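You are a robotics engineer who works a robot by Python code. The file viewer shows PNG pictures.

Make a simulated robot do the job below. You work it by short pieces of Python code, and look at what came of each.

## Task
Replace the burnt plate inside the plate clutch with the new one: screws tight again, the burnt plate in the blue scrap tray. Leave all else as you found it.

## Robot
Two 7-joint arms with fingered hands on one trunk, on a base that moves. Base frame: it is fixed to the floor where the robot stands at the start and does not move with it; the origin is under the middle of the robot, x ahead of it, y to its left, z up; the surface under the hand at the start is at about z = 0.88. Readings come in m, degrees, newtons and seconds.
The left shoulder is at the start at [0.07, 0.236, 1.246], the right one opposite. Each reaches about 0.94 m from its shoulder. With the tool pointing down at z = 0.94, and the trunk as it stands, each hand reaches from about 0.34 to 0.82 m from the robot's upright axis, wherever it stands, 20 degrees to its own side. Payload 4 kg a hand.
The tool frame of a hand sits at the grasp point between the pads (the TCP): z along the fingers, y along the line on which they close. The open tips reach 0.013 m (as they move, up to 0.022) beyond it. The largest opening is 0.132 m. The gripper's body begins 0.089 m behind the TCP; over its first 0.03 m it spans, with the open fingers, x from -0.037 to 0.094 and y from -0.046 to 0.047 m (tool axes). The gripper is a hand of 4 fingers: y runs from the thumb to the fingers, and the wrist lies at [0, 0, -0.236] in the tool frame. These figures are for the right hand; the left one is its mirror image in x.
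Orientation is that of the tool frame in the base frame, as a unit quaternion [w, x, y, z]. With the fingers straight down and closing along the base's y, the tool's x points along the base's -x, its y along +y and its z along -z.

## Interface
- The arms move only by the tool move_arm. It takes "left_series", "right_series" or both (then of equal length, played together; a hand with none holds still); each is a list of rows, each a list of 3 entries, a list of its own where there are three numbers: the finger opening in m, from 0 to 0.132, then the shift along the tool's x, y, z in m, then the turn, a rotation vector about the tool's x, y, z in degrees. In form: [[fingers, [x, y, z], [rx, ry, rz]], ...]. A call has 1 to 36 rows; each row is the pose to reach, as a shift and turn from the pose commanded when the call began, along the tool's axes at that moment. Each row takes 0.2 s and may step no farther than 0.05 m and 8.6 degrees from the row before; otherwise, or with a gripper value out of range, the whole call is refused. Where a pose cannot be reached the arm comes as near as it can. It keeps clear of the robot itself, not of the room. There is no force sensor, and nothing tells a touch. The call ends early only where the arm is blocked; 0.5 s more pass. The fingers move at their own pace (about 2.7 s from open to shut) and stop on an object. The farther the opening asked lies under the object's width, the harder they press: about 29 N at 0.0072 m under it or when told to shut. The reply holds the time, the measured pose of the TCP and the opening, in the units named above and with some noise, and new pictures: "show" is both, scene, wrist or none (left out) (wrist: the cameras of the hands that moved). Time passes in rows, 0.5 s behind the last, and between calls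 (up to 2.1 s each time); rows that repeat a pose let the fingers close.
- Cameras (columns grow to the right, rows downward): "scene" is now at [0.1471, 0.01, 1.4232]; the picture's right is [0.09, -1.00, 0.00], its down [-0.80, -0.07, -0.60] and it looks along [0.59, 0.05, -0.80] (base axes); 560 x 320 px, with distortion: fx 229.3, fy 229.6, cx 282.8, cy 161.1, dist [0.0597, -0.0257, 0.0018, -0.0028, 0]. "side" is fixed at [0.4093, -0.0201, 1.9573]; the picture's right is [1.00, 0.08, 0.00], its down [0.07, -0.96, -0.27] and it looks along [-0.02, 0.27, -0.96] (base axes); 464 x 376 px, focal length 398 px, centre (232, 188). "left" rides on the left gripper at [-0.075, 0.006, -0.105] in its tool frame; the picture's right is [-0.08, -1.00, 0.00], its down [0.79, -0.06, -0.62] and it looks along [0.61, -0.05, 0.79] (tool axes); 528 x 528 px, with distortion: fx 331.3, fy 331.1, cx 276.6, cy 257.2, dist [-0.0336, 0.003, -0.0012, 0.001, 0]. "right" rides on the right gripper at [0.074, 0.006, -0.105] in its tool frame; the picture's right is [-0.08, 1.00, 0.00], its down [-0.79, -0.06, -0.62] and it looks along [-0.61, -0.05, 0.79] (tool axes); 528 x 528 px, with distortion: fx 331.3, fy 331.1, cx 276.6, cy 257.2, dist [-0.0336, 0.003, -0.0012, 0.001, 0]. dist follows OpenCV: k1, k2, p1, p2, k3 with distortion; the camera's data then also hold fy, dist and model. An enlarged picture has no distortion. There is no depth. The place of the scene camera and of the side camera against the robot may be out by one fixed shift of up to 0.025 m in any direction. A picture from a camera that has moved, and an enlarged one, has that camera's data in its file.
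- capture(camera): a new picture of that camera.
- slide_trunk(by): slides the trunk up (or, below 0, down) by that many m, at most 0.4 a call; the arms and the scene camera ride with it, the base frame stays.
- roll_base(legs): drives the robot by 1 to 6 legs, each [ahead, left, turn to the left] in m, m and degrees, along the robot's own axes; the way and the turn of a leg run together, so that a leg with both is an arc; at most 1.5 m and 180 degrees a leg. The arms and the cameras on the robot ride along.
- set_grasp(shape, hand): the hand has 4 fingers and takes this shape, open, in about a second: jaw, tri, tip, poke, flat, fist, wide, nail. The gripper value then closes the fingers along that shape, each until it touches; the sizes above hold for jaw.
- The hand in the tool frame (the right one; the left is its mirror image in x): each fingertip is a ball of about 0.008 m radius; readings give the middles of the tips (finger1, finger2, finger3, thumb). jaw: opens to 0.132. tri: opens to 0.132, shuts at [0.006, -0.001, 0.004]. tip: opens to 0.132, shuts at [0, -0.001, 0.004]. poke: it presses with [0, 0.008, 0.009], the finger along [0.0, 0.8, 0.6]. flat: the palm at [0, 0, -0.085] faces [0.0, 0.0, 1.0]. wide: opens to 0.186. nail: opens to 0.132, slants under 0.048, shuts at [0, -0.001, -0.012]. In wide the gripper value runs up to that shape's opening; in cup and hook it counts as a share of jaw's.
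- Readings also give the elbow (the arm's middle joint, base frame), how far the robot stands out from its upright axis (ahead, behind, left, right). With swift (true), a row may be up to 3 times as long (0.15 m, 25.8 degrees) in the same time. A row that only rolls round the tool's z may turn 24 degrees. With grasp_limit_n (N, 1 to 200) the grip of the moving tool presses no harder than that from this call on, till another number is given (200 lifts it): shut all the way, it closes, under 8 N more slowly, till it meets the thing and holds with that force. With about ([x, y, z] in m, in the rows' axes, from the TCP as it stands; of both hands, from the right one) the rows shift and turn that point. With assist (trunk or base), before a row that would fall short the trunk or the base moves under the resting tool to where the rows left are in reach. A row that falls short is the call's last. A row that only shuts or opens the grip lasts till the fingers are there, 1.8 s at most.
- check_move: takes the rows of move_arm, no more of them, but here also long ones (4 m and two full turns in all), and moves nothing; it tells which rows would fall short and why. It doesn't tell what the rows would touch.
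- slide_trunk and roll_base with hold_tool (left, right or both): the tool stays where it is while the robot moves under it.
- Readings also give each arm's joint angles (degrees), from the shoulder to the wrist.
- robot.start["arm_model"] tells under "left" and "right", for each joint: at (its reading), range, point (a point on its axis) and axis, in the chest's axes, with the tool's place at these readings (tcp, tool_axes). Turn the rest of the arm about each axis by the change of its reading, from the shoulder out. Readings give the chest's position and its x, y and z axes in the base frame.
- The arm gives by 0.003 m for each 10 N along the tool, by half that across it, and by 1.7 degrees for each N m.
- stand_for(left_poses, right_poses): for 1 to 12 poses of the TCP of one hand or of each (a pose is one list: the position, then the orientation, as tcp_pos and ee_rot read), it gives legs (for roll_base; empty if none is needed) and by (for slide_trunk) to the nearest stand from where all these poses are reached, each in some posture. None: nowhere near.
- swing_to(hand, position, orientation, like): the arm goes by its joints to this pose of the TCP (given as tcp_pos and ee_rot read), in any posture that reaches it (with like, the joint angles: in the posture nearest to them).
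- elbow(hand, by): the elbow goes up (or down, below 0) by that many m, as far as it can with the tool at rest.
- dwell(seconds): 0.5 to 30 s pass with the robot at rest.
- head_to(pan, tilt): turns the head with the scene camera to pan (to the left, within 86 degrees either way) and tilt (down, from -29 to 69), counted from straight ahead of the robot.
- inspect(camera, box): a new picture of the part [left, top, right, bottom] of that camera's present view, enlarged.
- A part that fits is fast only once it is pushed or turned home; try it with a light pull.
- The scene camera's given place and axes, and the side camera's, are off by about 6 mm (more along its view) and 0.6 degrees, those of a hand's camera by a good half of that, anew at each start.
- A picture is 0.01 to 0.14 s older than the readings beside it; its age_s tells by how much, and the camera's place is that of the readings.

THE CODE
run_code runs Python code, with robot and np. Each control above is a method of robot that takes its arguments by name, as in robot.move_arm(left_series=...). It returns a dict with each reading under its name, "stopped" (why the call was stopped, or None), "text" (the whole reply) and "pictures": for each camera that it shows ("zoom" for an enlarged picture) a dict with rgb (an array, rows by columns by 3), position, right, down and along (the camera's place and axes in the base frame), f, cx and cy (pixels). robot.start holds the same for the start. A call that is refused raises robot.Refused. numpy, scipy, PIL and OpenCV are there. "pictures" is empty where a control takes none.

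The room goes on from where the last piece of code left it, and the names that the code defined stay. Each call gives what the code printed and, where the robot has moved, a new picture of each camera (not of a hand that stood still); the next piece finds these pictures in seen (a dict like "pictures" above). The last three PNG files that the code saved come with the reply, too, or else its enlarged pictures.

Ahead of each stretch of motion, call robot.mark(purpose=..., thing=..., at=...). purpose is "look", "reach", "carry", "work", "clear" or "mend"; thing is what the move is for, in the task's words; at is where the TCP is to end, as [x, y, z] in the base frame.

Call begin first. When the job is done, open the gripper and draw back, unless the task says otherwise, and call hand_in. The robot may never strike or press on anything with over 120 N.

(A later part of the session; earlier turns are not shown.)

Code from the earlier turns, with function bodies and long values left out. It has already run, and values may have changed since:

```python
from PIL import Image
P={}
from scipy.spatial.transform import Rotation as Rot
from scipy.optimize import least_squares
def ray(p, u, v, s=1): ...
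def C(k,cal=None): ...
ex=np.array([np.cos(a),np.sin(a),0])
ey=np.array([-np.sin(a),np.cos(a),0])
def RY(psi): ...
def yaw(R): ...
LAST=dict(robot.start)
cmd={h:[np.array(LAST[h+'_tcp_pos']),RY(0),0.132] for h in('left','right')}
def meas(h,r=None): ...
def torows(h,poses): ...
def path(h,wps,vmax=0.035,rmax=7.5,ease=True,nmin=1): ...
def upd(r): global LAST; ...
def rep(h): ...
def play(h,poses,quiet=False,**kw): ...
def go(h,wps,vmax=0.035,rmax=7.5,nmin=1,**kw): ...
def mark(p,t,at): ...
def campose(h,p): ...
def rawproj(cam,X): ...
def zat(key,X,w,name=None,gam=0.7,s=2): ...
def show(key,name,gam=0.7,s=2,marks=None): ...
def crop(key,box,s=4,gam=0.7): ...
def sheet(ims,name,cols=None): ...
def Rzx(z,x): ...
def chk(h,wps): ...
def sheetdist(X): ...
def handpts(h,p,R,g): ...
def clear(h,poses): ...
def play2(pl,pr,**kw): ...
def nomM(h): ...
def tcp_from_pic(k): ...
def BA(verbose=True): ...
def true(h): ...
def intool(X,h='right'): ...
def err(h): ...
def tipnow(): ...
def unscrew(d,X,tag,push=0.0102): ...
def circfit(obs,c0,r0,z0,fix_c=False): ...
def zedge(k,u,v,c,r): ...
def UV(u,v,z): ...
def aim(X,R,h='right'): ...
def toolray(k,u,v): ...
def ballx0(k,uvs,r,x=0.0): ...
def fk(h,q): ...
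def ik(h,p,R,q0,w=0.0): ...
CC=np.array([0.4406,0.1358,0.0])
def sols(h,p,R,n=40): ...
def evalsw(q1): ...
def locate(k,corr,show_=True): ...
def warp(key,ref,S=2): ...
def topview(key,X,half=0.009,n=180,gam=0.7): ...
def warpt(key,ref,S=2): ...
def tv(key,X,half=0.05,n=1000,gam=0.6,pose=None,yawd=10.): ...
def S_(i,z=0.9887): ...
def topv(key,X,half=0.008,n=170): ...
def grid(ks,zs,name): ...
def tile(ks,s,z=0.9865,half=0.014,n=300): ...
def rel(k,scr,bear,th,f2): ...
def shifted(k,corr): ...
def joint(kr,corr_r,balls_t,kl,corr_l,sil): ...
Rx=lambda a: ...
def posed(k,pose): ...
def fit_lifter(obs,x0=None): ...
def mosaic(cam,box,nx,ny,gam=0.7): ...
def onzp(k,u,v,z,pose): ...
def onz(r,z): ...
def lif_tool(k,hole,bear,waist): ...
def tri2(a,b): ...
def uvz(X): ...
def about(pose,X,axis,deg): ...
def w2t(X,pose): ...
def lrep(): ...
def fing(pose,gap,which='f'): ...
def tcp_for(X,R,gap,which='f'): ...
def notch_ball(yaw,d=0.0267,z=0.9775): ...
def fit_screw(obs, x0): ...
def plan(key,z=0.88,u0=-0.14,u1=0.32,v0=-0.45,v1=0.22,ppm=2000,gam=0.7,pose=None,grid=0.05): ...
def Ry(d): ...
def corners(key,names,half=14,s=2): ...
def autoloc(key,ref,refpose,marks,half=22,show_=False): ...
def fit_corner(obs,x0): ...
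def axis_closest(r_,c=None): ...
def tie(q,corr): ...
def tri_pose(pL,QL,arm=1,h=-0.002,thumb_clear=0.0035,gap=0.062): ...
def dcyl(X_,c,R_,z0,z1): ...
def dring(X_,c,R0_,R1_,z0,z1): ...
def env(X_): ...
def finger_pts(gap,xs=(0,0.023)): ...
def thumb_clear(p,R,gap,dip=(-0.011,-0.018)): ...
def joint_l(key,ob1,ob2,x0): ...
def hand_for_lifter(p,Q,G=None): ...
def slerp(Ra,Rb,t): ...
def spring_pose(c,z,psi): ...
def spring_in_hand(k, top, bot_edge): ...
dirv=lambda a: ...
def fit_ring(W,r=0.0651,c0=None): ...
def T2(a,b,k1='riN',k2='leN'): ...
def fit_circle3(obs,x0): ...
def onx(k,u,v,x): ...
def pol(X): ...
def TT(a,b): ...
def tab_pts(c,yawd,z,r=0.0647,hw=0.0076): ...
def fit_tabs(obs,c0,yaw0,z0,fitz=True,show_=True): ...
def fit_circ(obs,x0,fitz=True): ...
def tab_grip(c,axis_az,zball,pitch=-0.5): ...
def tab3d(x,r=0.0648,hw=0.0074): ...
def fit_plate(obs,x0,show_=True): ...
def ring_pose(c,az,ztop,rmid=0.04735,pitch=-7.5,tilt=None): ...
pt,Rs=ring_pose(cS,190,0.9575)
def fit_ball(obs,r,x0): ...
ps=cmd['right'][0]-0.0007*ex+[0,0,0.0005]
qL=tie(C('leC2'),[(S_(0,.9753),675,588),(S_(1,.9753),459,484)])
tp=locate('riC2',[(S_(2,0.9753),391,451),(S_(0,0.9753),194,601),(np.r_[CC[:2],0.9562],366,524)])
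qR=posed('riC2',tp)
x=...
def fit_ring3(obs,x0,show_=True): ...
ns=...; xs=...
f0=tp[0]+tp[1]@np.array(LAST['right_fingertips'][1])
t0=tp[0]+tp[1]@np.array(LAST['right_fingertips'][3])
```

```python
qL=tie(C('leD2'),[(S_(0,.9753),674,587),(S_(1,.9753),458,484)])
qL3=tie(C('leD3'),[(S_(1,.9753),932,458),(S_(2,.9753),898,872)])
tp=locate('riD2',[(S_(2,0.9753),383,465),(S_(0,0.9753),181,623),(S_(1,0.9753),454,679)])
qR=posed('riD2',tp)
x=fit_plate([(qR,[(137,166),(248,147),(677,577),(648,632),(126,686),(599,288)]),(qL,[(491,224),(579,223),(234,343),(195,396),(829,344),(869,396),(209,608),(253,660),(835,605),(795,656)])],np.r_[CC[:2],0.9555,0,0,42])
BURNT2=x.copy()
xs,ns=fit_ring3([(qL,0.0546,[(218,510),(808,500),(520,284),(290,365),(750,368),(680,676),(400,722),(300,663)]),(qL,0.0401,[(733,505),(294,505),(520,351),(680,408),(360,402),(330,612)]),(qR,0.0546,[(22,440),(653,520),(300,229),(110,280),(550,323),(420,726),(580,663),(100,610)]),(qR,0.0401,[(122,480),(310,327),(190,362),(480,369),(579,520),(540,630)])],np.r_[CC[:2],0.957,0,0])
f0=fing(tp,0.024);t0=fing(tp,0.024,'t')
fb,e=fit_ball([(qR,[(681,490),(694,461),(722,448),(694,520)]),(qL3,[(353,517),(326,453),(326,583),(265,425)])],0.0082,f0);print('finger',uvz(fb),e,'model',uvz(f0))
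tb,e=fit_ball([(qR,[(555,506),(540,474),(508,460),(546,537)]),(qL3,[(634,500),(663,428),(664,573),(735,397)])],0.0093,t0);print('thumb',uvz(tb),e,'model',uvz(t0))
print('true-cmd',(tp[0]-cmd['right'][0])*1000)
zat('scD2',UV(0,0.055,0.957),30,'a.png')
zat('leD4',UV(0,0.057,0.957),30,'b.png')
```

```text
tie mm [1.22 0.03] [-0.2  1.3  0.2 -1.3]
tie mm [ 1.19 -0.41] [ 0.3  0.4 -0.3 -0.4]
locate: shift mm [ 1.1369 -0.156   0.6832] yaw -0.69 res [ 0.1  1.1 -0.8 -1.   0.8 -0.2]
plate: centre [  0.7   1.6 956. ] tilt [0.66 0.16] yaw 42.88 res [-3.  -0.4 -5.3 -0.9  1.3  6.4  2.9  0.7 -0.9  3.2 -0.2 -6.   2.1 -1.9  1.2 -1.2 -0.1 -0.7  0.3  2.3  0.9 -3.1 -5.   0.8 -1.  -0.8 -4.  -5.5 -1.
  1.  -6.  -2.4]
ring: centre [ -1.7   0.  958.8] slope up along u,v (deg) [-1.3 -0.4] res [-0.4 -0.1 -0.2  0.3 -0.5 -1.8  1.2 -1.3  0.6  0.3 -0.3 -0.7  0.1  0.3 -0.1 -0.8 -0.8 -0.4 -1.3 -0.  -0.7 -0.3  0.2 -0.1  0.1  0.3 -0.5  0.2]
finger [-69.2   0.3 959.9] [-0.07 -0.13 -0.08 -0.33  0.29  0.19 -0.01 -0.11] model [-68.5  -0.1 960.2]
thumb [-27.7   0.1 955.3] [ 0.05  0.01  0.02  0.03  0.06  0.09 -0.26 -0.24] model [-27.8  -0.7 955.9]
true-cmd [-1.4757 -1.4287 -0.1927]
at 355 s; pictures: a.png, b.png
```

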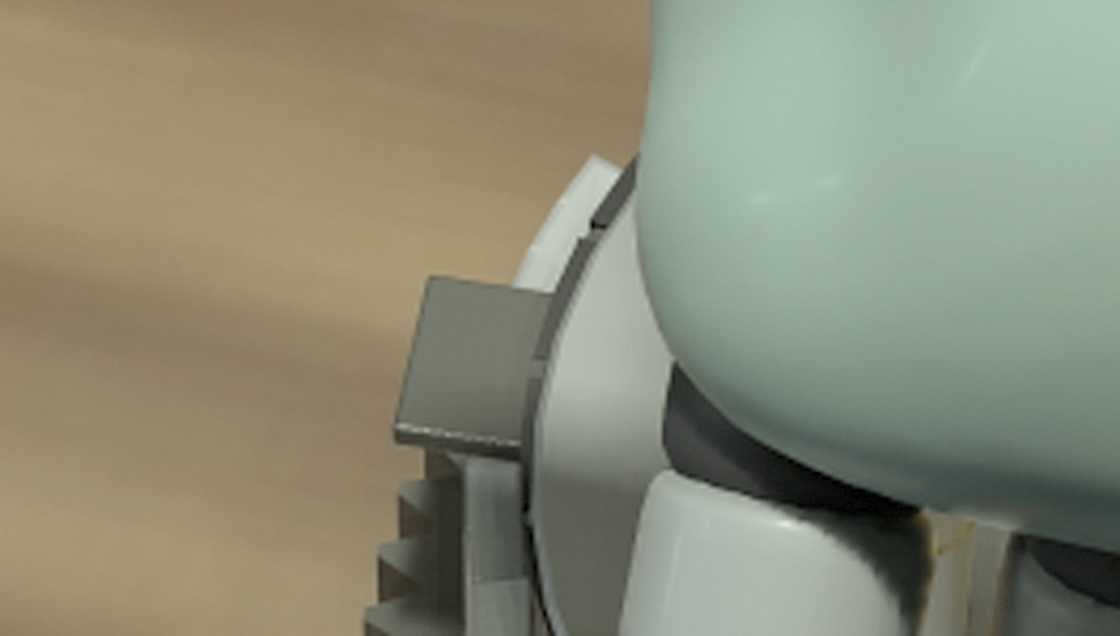

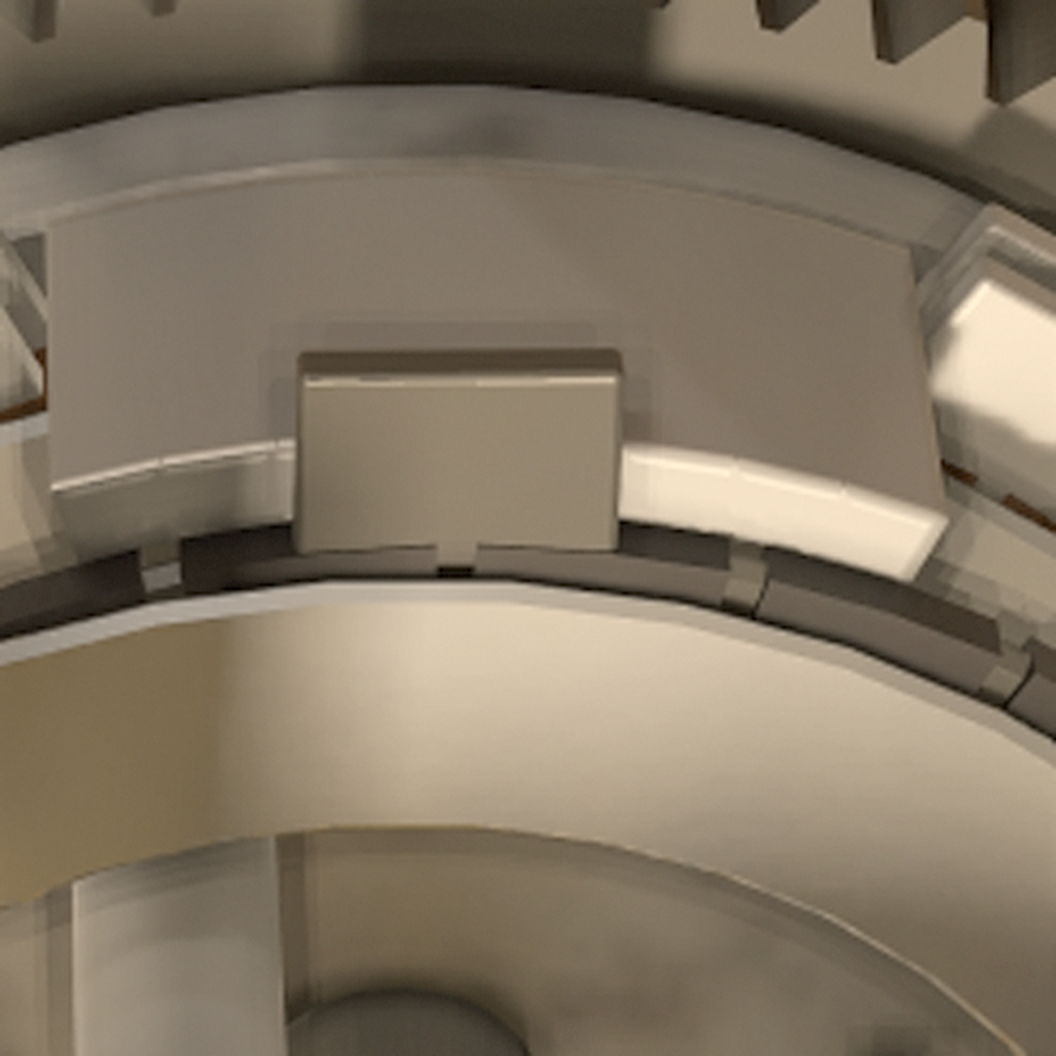

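```python
def od_pose(c,az,zball,pitch=-0.7):
    R=RY(az-90)@Rx(pitch)
    return np.array([c[0],c[1],zball])-R@np.array([0,-0.0005,0.0044]),R
ps0=cmd['right'][0].copy()
pt,Ro=od_pose(CC,190.3,0.958);po=pt-np.array([-0.0015,-0.0013,0.0003])
mark('reach','steel ring',po)
poses=[(ps0+[0,0,0.008],Rs,0.025),(ps0+[0,0,0.022],Rs,0.027),(ps0+[0,0,0.034],RY(100)@Rx(-6.5),0.035)]
for t in np.linspace(0,1,9)[1:]:
    pp=ps0+(po-ps0)*t;pp[2]=0.997
    poses.append((pp,RY(100+0.3*t)@Rx(-6.5+5.8*t),0.035+0.083*t))
poses+=[(po+[0,0,dz],Ro,0.118) for dz in (0.024,0.012,0.004,0.0005)]
play('right',poses,grasp_limit_n=200)
zat('riE2',UV(0,0,0.96),480,'a.png')
zat('leE2',UV(-0.0,0,0.96),130,'b.png')
```

```text
right t 358.4 pos [0.4403 0.1375 0.9633] yaw 100.2 err mm [-1.361   0.4798  0.6942] rot err [-0.01 -0.13 -0.07] gap 0.1182 stopped None
   tips [[0.0227, 0.1021, -0.0124], [-0.0002, 0.0686, 0.0052], [-0.0225, 0.103, -0.0116], [-0.0004, -0.0685, 0.0031]] j [113.5, 10.6, -112.5, 106.1, -66.3, 17.9, 12.4] chest [0.0029, 0.003, 1.2451]
at 358 s; pictures: scene, right, side, a.png, b.png
```

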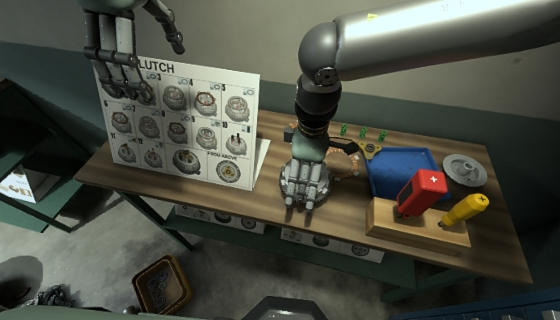

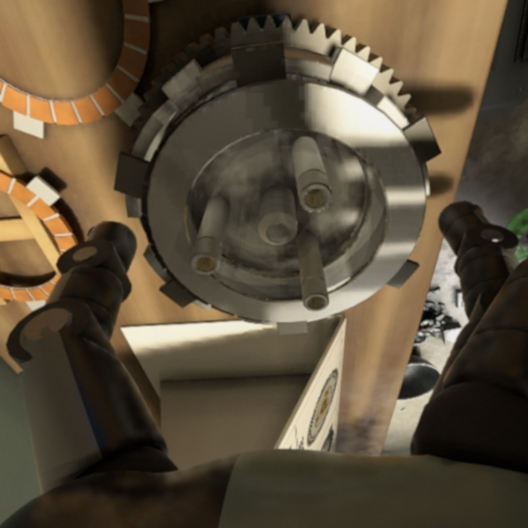

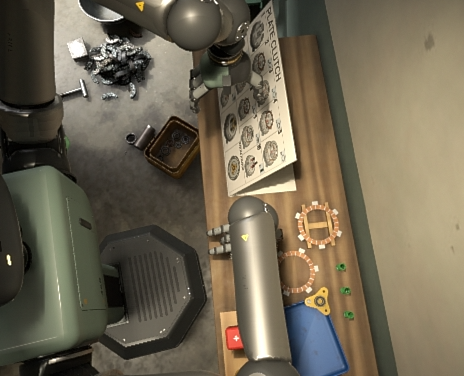

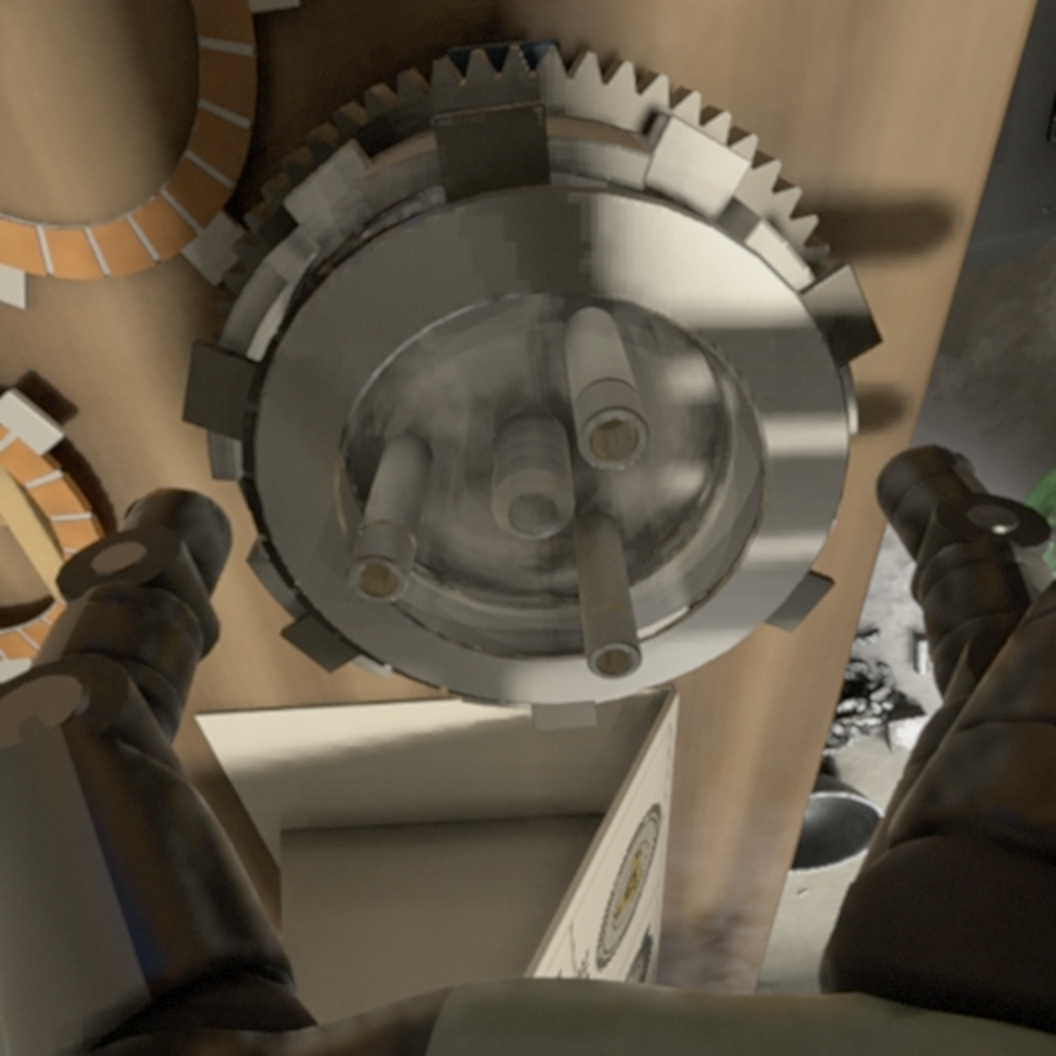

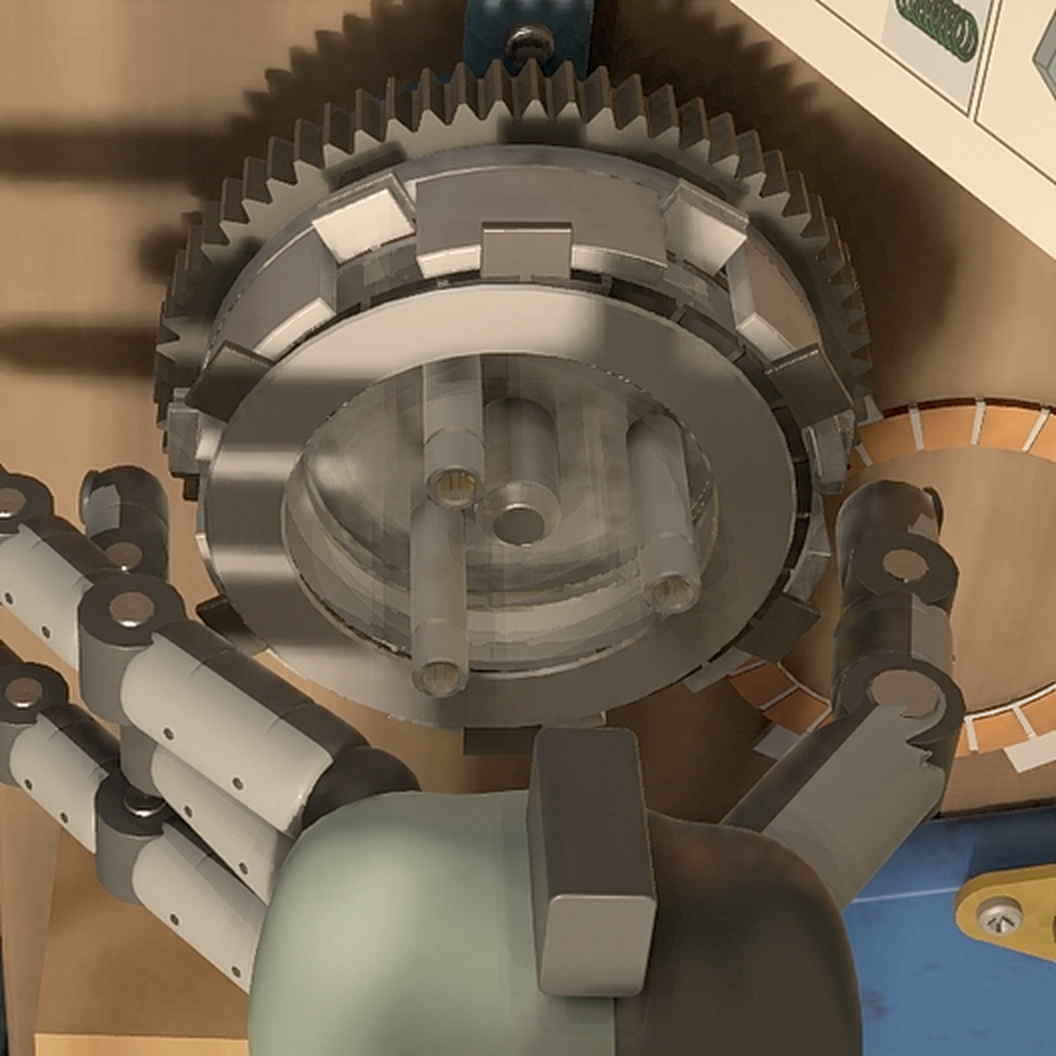

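```python
qL=tie(C('leE2'),[(S_(0,.9753),671,590),(S_(1,.9753),455,486),(S_(2,.9753),439,677)])
tp=locate('riE2',[(S_(2,0.9753),615,438),(S_(0,0.9753),380,578),(S_(1,0.9753),614,659)])
qR=posed('riE2',tp)
x=fit_plate([(qR,[(431,119),(544,108),(850,266),(883,341),(834,582),(793,631),(596,725),(536,729),(281,634),(332,673),(195,342),(181,422)]),(qL,[(483,229),(571,228),(226,347),(187,400),(820,349),(858,401),(196,610),(464,752),(779,661)])],np.r_[CC[:2],0.9558,0,0,42])
BURNT2=x.copy()
xs,ns=fit_ring3([(qL,0.0546,[(205,510),(795,500),(500,287),(280,365),(735,366),(680,673),(400,722),(300,677)]),(qL,0.0401,[(718,505),(281,505),(500,353),(660,405),(350,402),(320,612)]),(qR,0.0546,[(255,450),(848,450),(550,189),(350,255),(750,250),(560,705),(750,636),(330,628)]),(qR,0.0401,[(336,470),(540,292),(400,345),(700,340),(766,470),(550,658)])],np.r_[CC[:2],0.957,0,0])
f0=fing(tp,0.118);t0=fing(tp,0.118,'t')
fb,e=fit_ball([(qR,[(876,490),(889,459),(920,446),(886,518)]),(qL,[(167,500),(155,473),(125,465)])],0.0082,f0);print('finger',uvz(fb),e,'model',uvz(f0))
tb,e=fit_ball([(qR,[(232,535),(215,500),(180,488),(226,558)]),(qL,[(838,525),(853,492),(888,480)])],0.0093,t0);print('thumb',uvz(tb),e,'model',uvz(t0))
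print('true-cmd',(tp[0]-cmd['right'][0])*1000)
```

```text
tie mm [ 1.75 -0.43] [-0.3  1.3  0.1 -0.2  0.2 -1.1]
locate: shift mm [ 0.9882 -1.7539  0.0471] yaw -0.1 res [-0.3  0.7 -0.5 -0.9  0.9  0.1]
plate: centre [ -0.7   0.9 956.1] tilt [0.32 0.03] yaw 42.4 res [ 2.8  1.4 -3.1 -2.3 -1.8 -0.9 -1.4 -0.1  0.9  2.  -0.8  0.8 -0.1 -0.3  0.6  0.5 -0.1  1.  -1.6 -0.4 -0.5  1.3  2.4 -2.4  1.6 -2.2  0.6 -0.7 -1.3
 -1.6 -1.4  1.3 -0.2 -0.6 -4.6  3.7  0.4  1.1  1.3  0.5 -2.3  0.7]
ring: centre [ -3.3  -0.2 958.5] slope up along u,v (deg) [-0.3  0. ] res [-0.1 -0.4  0.   0.2  0.2 -1.8  0.6  0.1  0.   0.6  0.1 -0.5  0.   0.2 -0.2 -0.6 -0.3  0.4 -0.3  0.4  0.   1.2  0.1  0.1  0.4 -0.1 -0.4 -0.9]
finger [-72.6   0.4 958.6] [-0.09  0.2  -0.15 -0.01 -0.26  0.36 -0.24] model [-67.   -0.6 958.5]
thumb [ 69.1   0.8 957.3] [-0.17  0.   -0.13 -0.16  0.09  0.28 -0.09] model [ 68.   -0.2 957.9]
true-cmd [-1.419  -1.6892  0.088 ]
at 358 s; pictures: none, as the robot has not moved
```

```python
Ro=RY(100.3)@Rx(-0.4);po=cmd['right'][0]+[0,0,0.0006]-0.0005*ex
play('right',[(po,Ro,0.114),(po,Ro,0.108),(po,Ro,0.104),(po,Ro,0.104),(po,Ro,0.104),(po,Ro,0.104)],grasp_limit_n=4)
zat('riF2',UV(0,0,0.96),480,'a.png')
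zat('leF2',UV(-0.0,0,0.96),130,'b.png')
```

```text
right t 360.7 pos [0.4401 0.1354 0.9637] yaw 100.2 err mm [-1.0686 -1.5334  0.4942] rot err [ 0.23 -0.38 -0.07] gap 0.1056 stopped None
   tips [[0.0234, 0.0861, -0.0003], [-0.0006, 0.0598, 0.0062], [-0.0238, 0.0905, -0.0028], [-0.0003, -0.0609, 0.0045]] j [113.7, 10.8, -112.4, 106.7, -66.3, 17.3, 12.8] chest [0.003, 0.003, 1.2452]
at 361 s; pictures: scene, right, side, a.png, b.png
```

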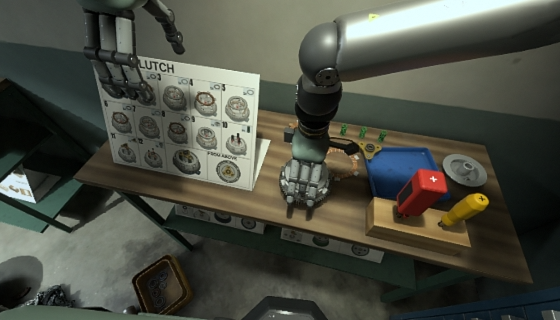

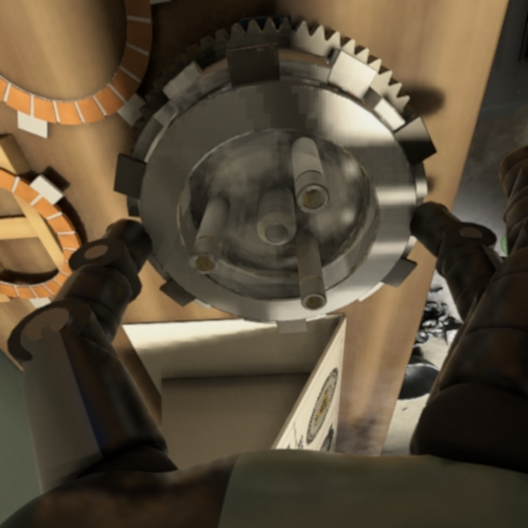

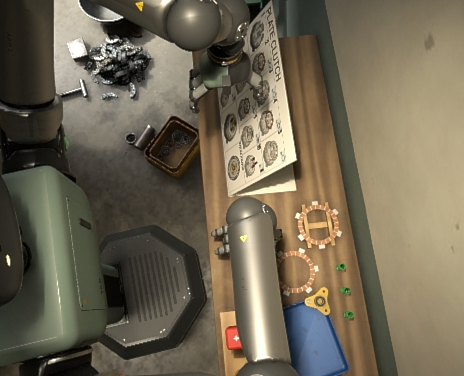

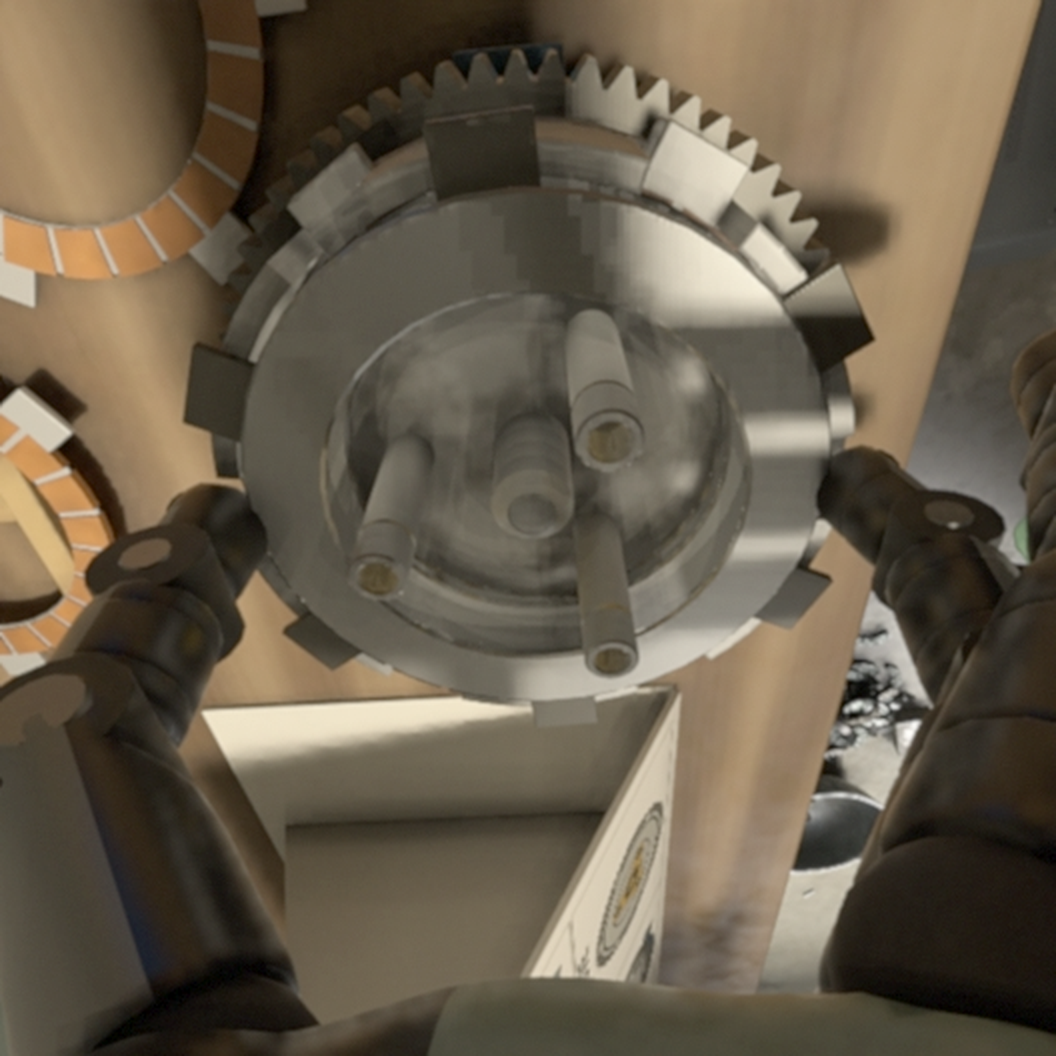

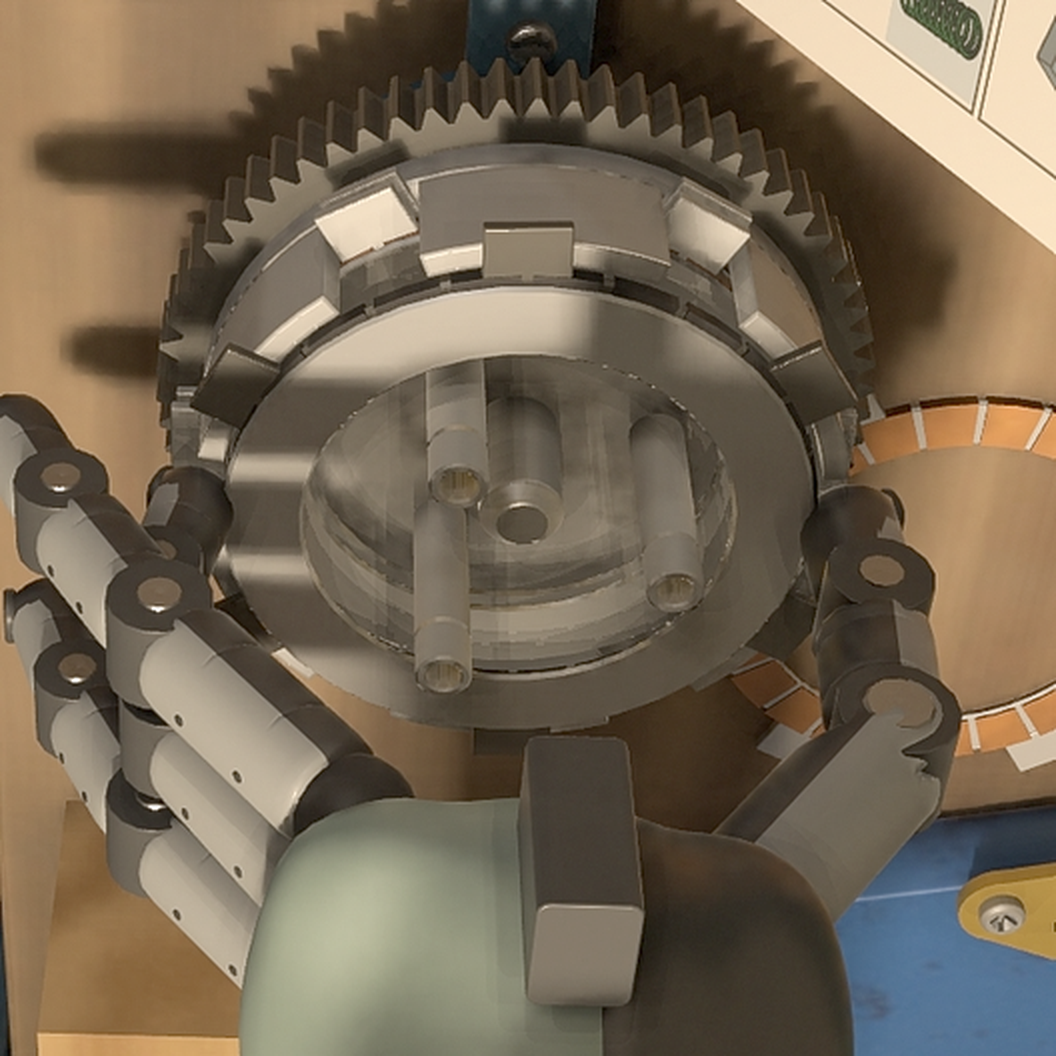

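```python
mark('carry','steel ring',np.r_[0.62,0.2,0.905])
play('right',[(po+[0,0,dz],Ro,0.104) for dz in (0.002,0.0045,0.007)])
zat('riG2',UV(0,0,0.965),480,'a.png')
zat('leG2',UV(-0.0,0,0.96),130,'b.png')
zat('scG2',UV(-0.01,0,0.95),75,'c.png')
```

```text
right t 361.8 pos [0.4392 0.1373 0.9702] yaw 100.2 err mm [-1.9686  0.3666 -0.0058] rot err [ 0.23 -0.38 -0.07] gap 0.1028 stopped None
   tips [[0.0234, 0.0861, -0.0003], [0.0, 0.0571, 0.0065], [-0.0229, 0.0853, -0.0008], [-0.0006, -0.0601, 0.0037]] j [114.3, 10.8, -111.9, 106.7, -66.8, 18.0, 12.8] chest [0.0028, 0.0029, 1.2452]
at 362 s; pictures: scene, right, side, a.png, b.png, c.png
```

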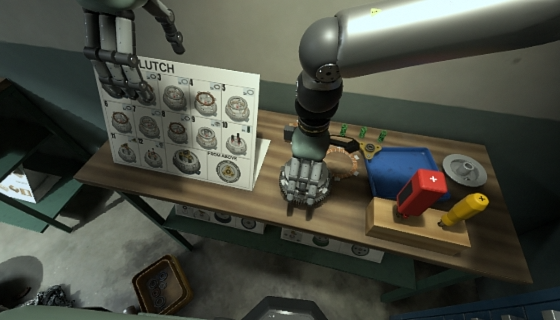

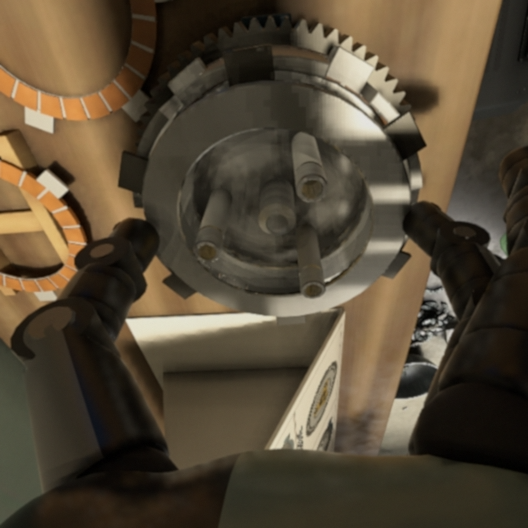

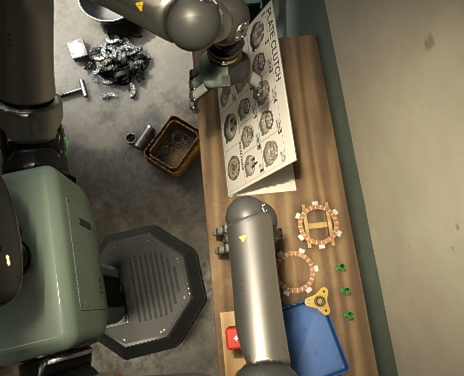

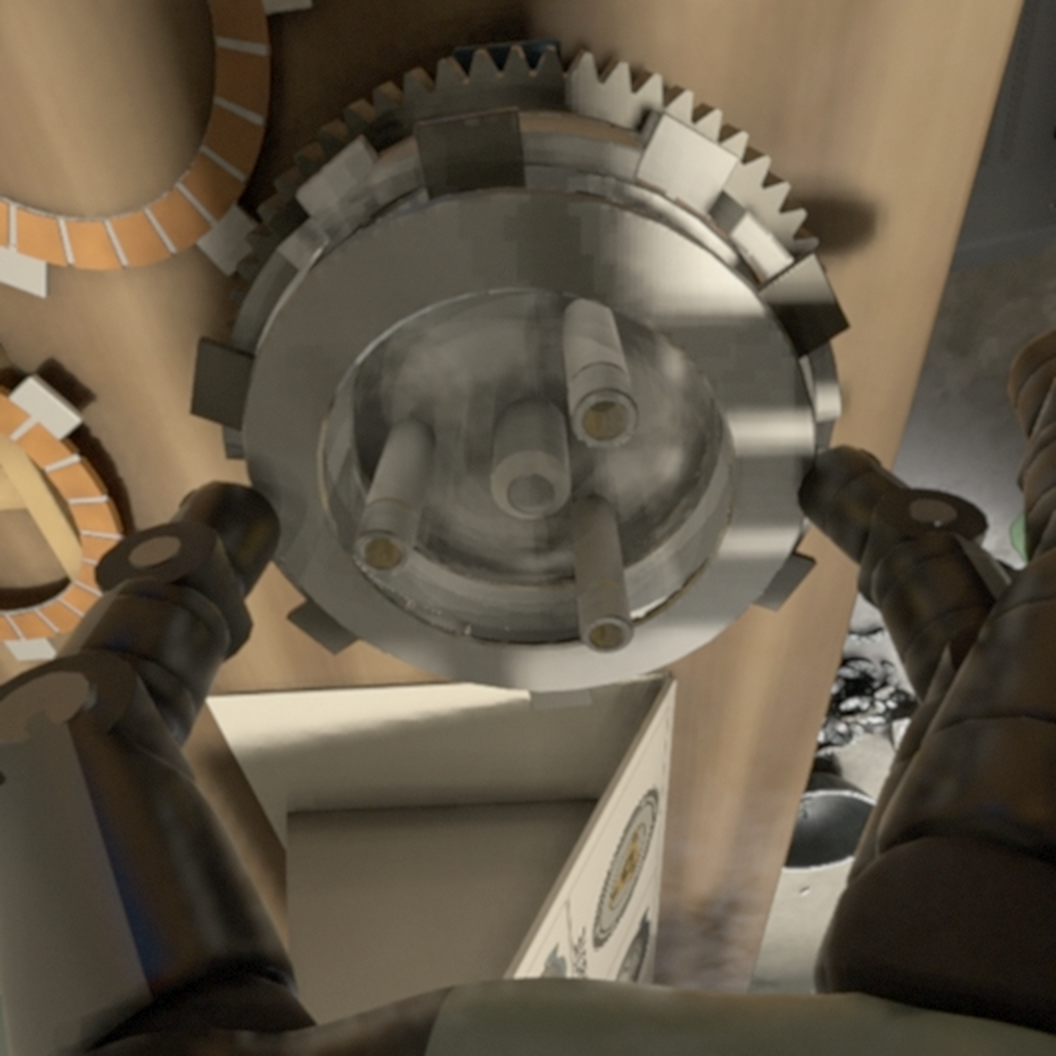

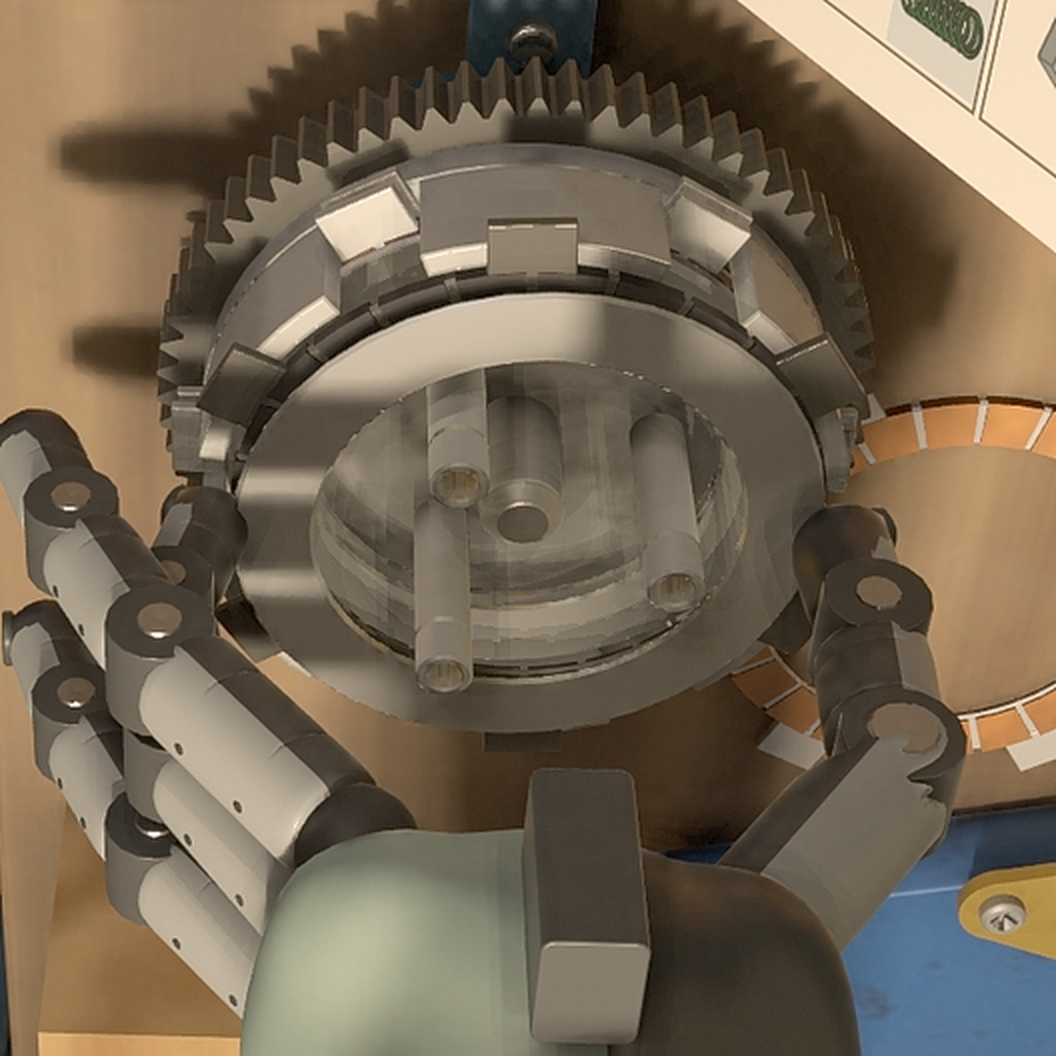

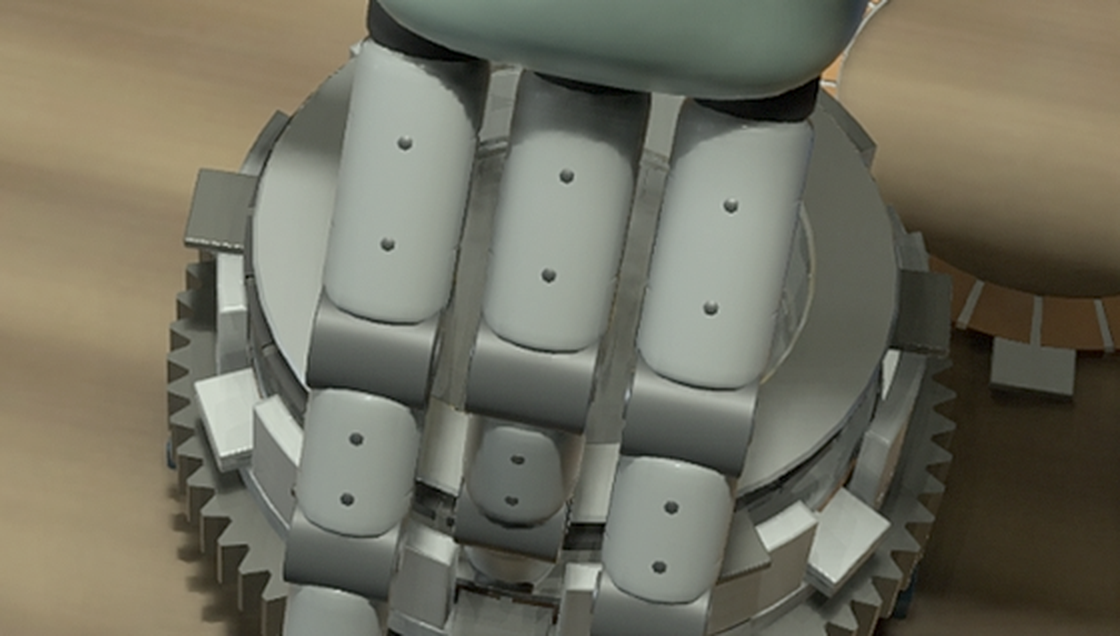

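```python
qL=tie(C('leG2'),[(S_(0,.9753),675,587),(S_(1,.9753),459,484),(S_(2,.9753),443,674)])
tp=locate('riG2',[(S_(2,0.9753),604,416),(S_(0,0.9753),383,551),(S_(1,0.9753),608,633)])
qR=posed('riG2',tp)
x=fit_plate([(qR,[(414,125),(517,111),(816,254),(850,326),(814,561),(778,611),(593,704),(533,709),(287,617),(336,654),(200,337),(190,412)]),(qL,[(490,225),(578,224),(235,345),(197,399),(830,340),(868,392),(216,613),(257,661),(485,749),(561,750)])],np.r_[CC[:2],0.9558,0,0,43])
xs,ns=fit_ring3([(qL,0.0546,[(236,500),(820,460),(520,295),(310,375),(750,365),(680,688),(400,720),(320,685)]),(qL,0.0401,[(748,505),(311,515),(520,361),(680,402),(380,405),(345,615)]),(qR,0.0546,[(243,440),(816,440),(530,192),(340,245),(730,255),(560,692),(740,610),(330,612)]),(qR,0.0401,[(317,470),(520,288),(380,335),(670,335),(737,470),(530,643)])],np.r_[CC[:2],0.96,0,0])
f0=fing(tp,0.1);t0=fing(tp,0.1,'t')
fb,e=fit_ball([(qR,[(799,490),(812,461),(845,447),(810,518)]),(qL,[(248,533),(236,500),(205,486)])],0.0082,f0);print('finger',uvz(fb),e,'model',uvz(f0))
tb,e=fit_ball([(qR,[(279,528),(262,495),(228,481),(272,553)]),(qL,[(792,555),(806,520),(842,505)])],0.0093,t0);print('thumb',uvz(tb),e,'model',uvz(t0))
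zat('riG3',UV(0.055,0,0.962),90,'a.png',0.45);zat('riG4',UV(-0.055,0,0.962),90,'b.png',0.45)
```

```text
tie mm [ 1.12 -0.01] [-0.3  1.6  0.2 -0.9  0.2 -0.7]
locate: shift mm [ 0.2901 -1.2441 -0.4587] yaw -0.44 res [ 0.6  0.6 -0.7  0.   0.  -0.9]
plate: centre [  1.1   1.8 956.4] tilt [0.19 0.38] yaw 43.49 res [-0.3 -0.1 -3.3 -2.7 -1.3 -1.3  1.1 -0.7  3.7  2.6  0.2  0.1 -2.1 -0.2  0.6 -0.2 -0.5  0.8 -1.6 -0.1 -2.3  2.8 -0.6  0.2  2.  -3.1  1.2 -3.3 -0.6
  0.8 -0.4  3.6  0.7 -2.6 -2.4  1.3 -4.1 -0.5 -3.5 -1.3 -0.9  0.2 -2.9 -1.7]
ring: centre [  0.9   0.  960.6] slope up along u,v (deg) [-2.4  0.5] res [-0.6  0.1 -0.1  0.  -1.2 -1.4  0.3  0.6  0.6 -0.1 -0.2 -0.6  0.8 -0.5 -0.2 -0.5 -1.2 -0.4  0.3  1.3 -0.9 -0.3  0.6 -0.6 -0.1  0.1 -0.  -0.9]
finger [-58.8   0.4 964.8] [-0.12 -0.02 -0.15 -0.33  0.24  0.19 -0.01] model [-58.5  -0.  965. ]
thumb [ 59.    0.1 964.9] [-0.04 -0.14  0.   -0.13  0.12  0.15 -0.01] model [ 58.5  -0.4 965.9]
at 362 s; pictures: a.png, b.png
```

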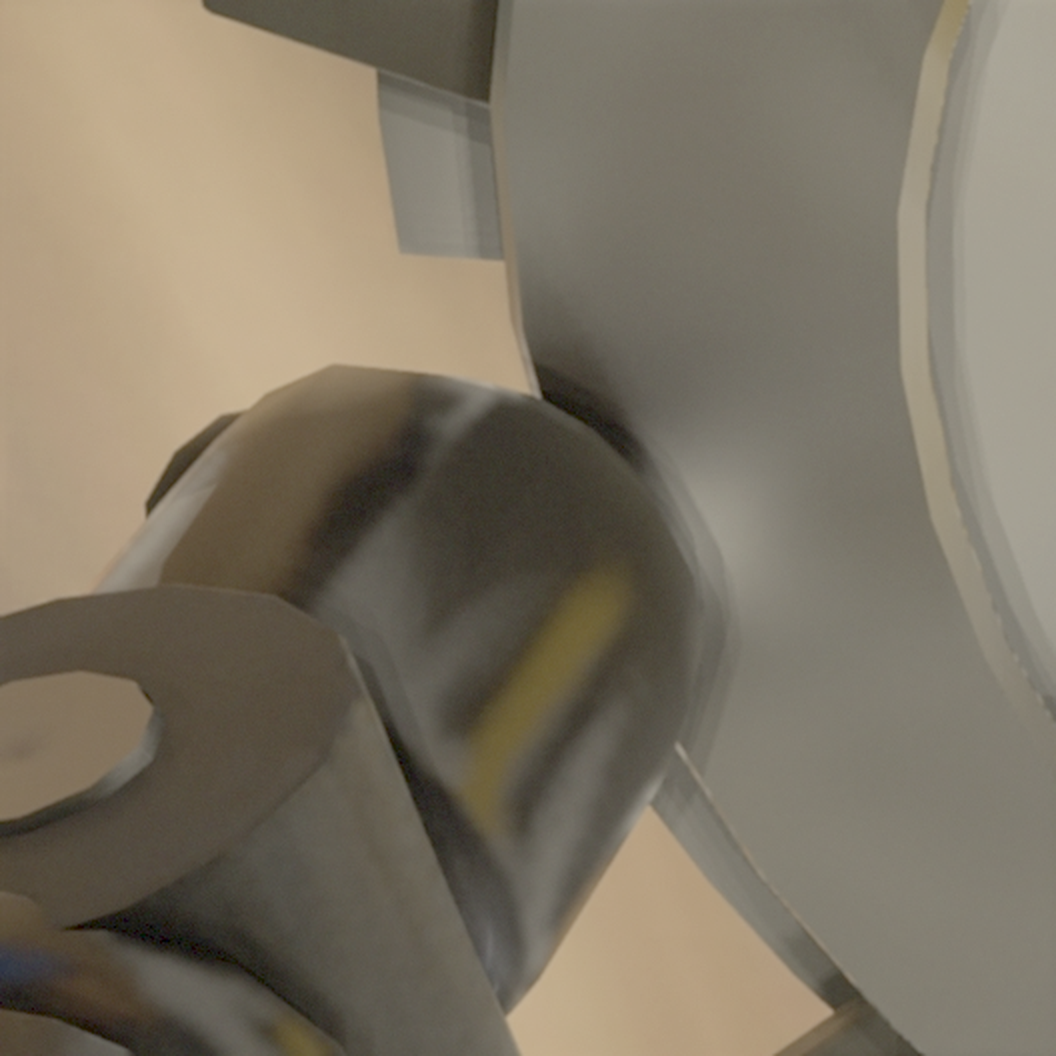

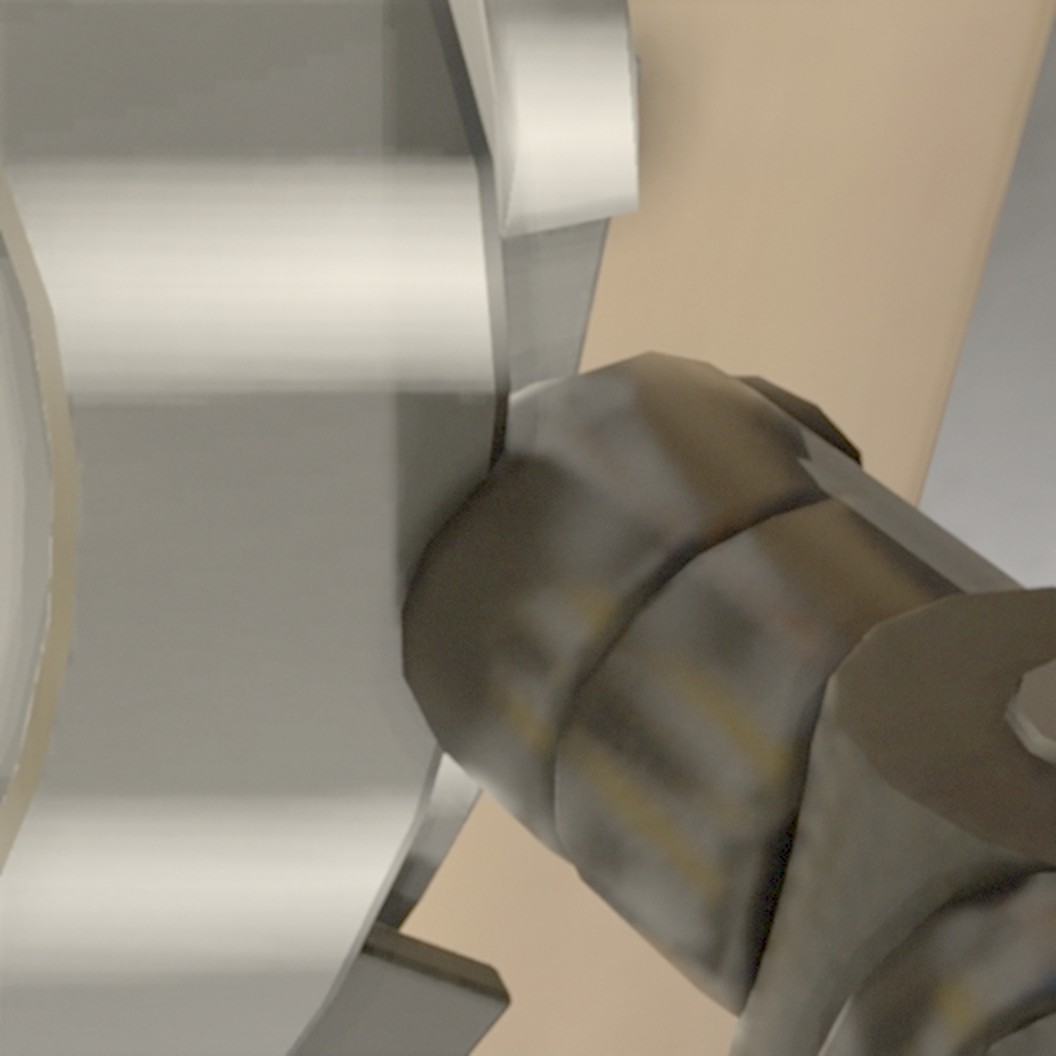

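```python
def hit_sphere(o,d,c,r):
    b=(c-o)@d;h=r*r-(np.linalg.norm(c-o)**2-b*b)
    return o+d*(b-np.sqrt(max(h,0))),h
fbt=np.r_[0,ballx0('riG4',[(402,625),(440,535),(650,352),(412,700)],0.0082)];print('finger tool',fbt*1000)
for uv in [(490,474),(505,455),(440,748)]:
    X,h=hit_sphere(*toolray('riG4',*uv),fbt,0.0082);print(uv,(X-fbt)*1000,h>0)
tbt=np.r_[0,ballx0('riG3',[(700,610),(640,470),(340,365),(688,720)],0.0093)];print('thumb tool',tbt*1000)
print(w2t(xs[:3]-0.0546*ex+[0,0,0.0546*(ns@ex)],tp)*1000,w2t(xs[:3]+0.0546*ex-[0,0,0.0546*(ns@ex)],tp)*1000)
def crop(key,box,name,gam=0.45,s=4):
    im=P[key]['rgb'];l,t,r,b=[v//2 for v in box];im=(255*(im[t:b,l:r]/255.)**gam).astype(np.uint8)
    return np.array(Image.fromarray(im).resize(((r-l)*2*s,(b-t)*2*s),Image.LANCZOS))
Image.fromarray(np.hstack([crop('riF2',(170,450,310,590),'',s=4),crop('riF2',(780,420,920,560),'',s=4)])).save('a.png')
zat('leG3',UV(-0.05,0.02,0.96),45,'b.png',0.55)
```

```text
finger tool [ 0.     57.5025  4.4577]
(490, 474) [ 5.036  -6.3958  0.9861] True
(505, 455) [ 5.5529 -5.894   1.2909] True
(440, 748) [-4.9326 -6.9142 -0.6072] False
thumb tool [  0.     -59.1723   4.6074]
[-0.0734 52.7134  7.1869] [ -0.4178 -56.4893  11.6076]
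at 362 s; pictures: a.png, b.png
```

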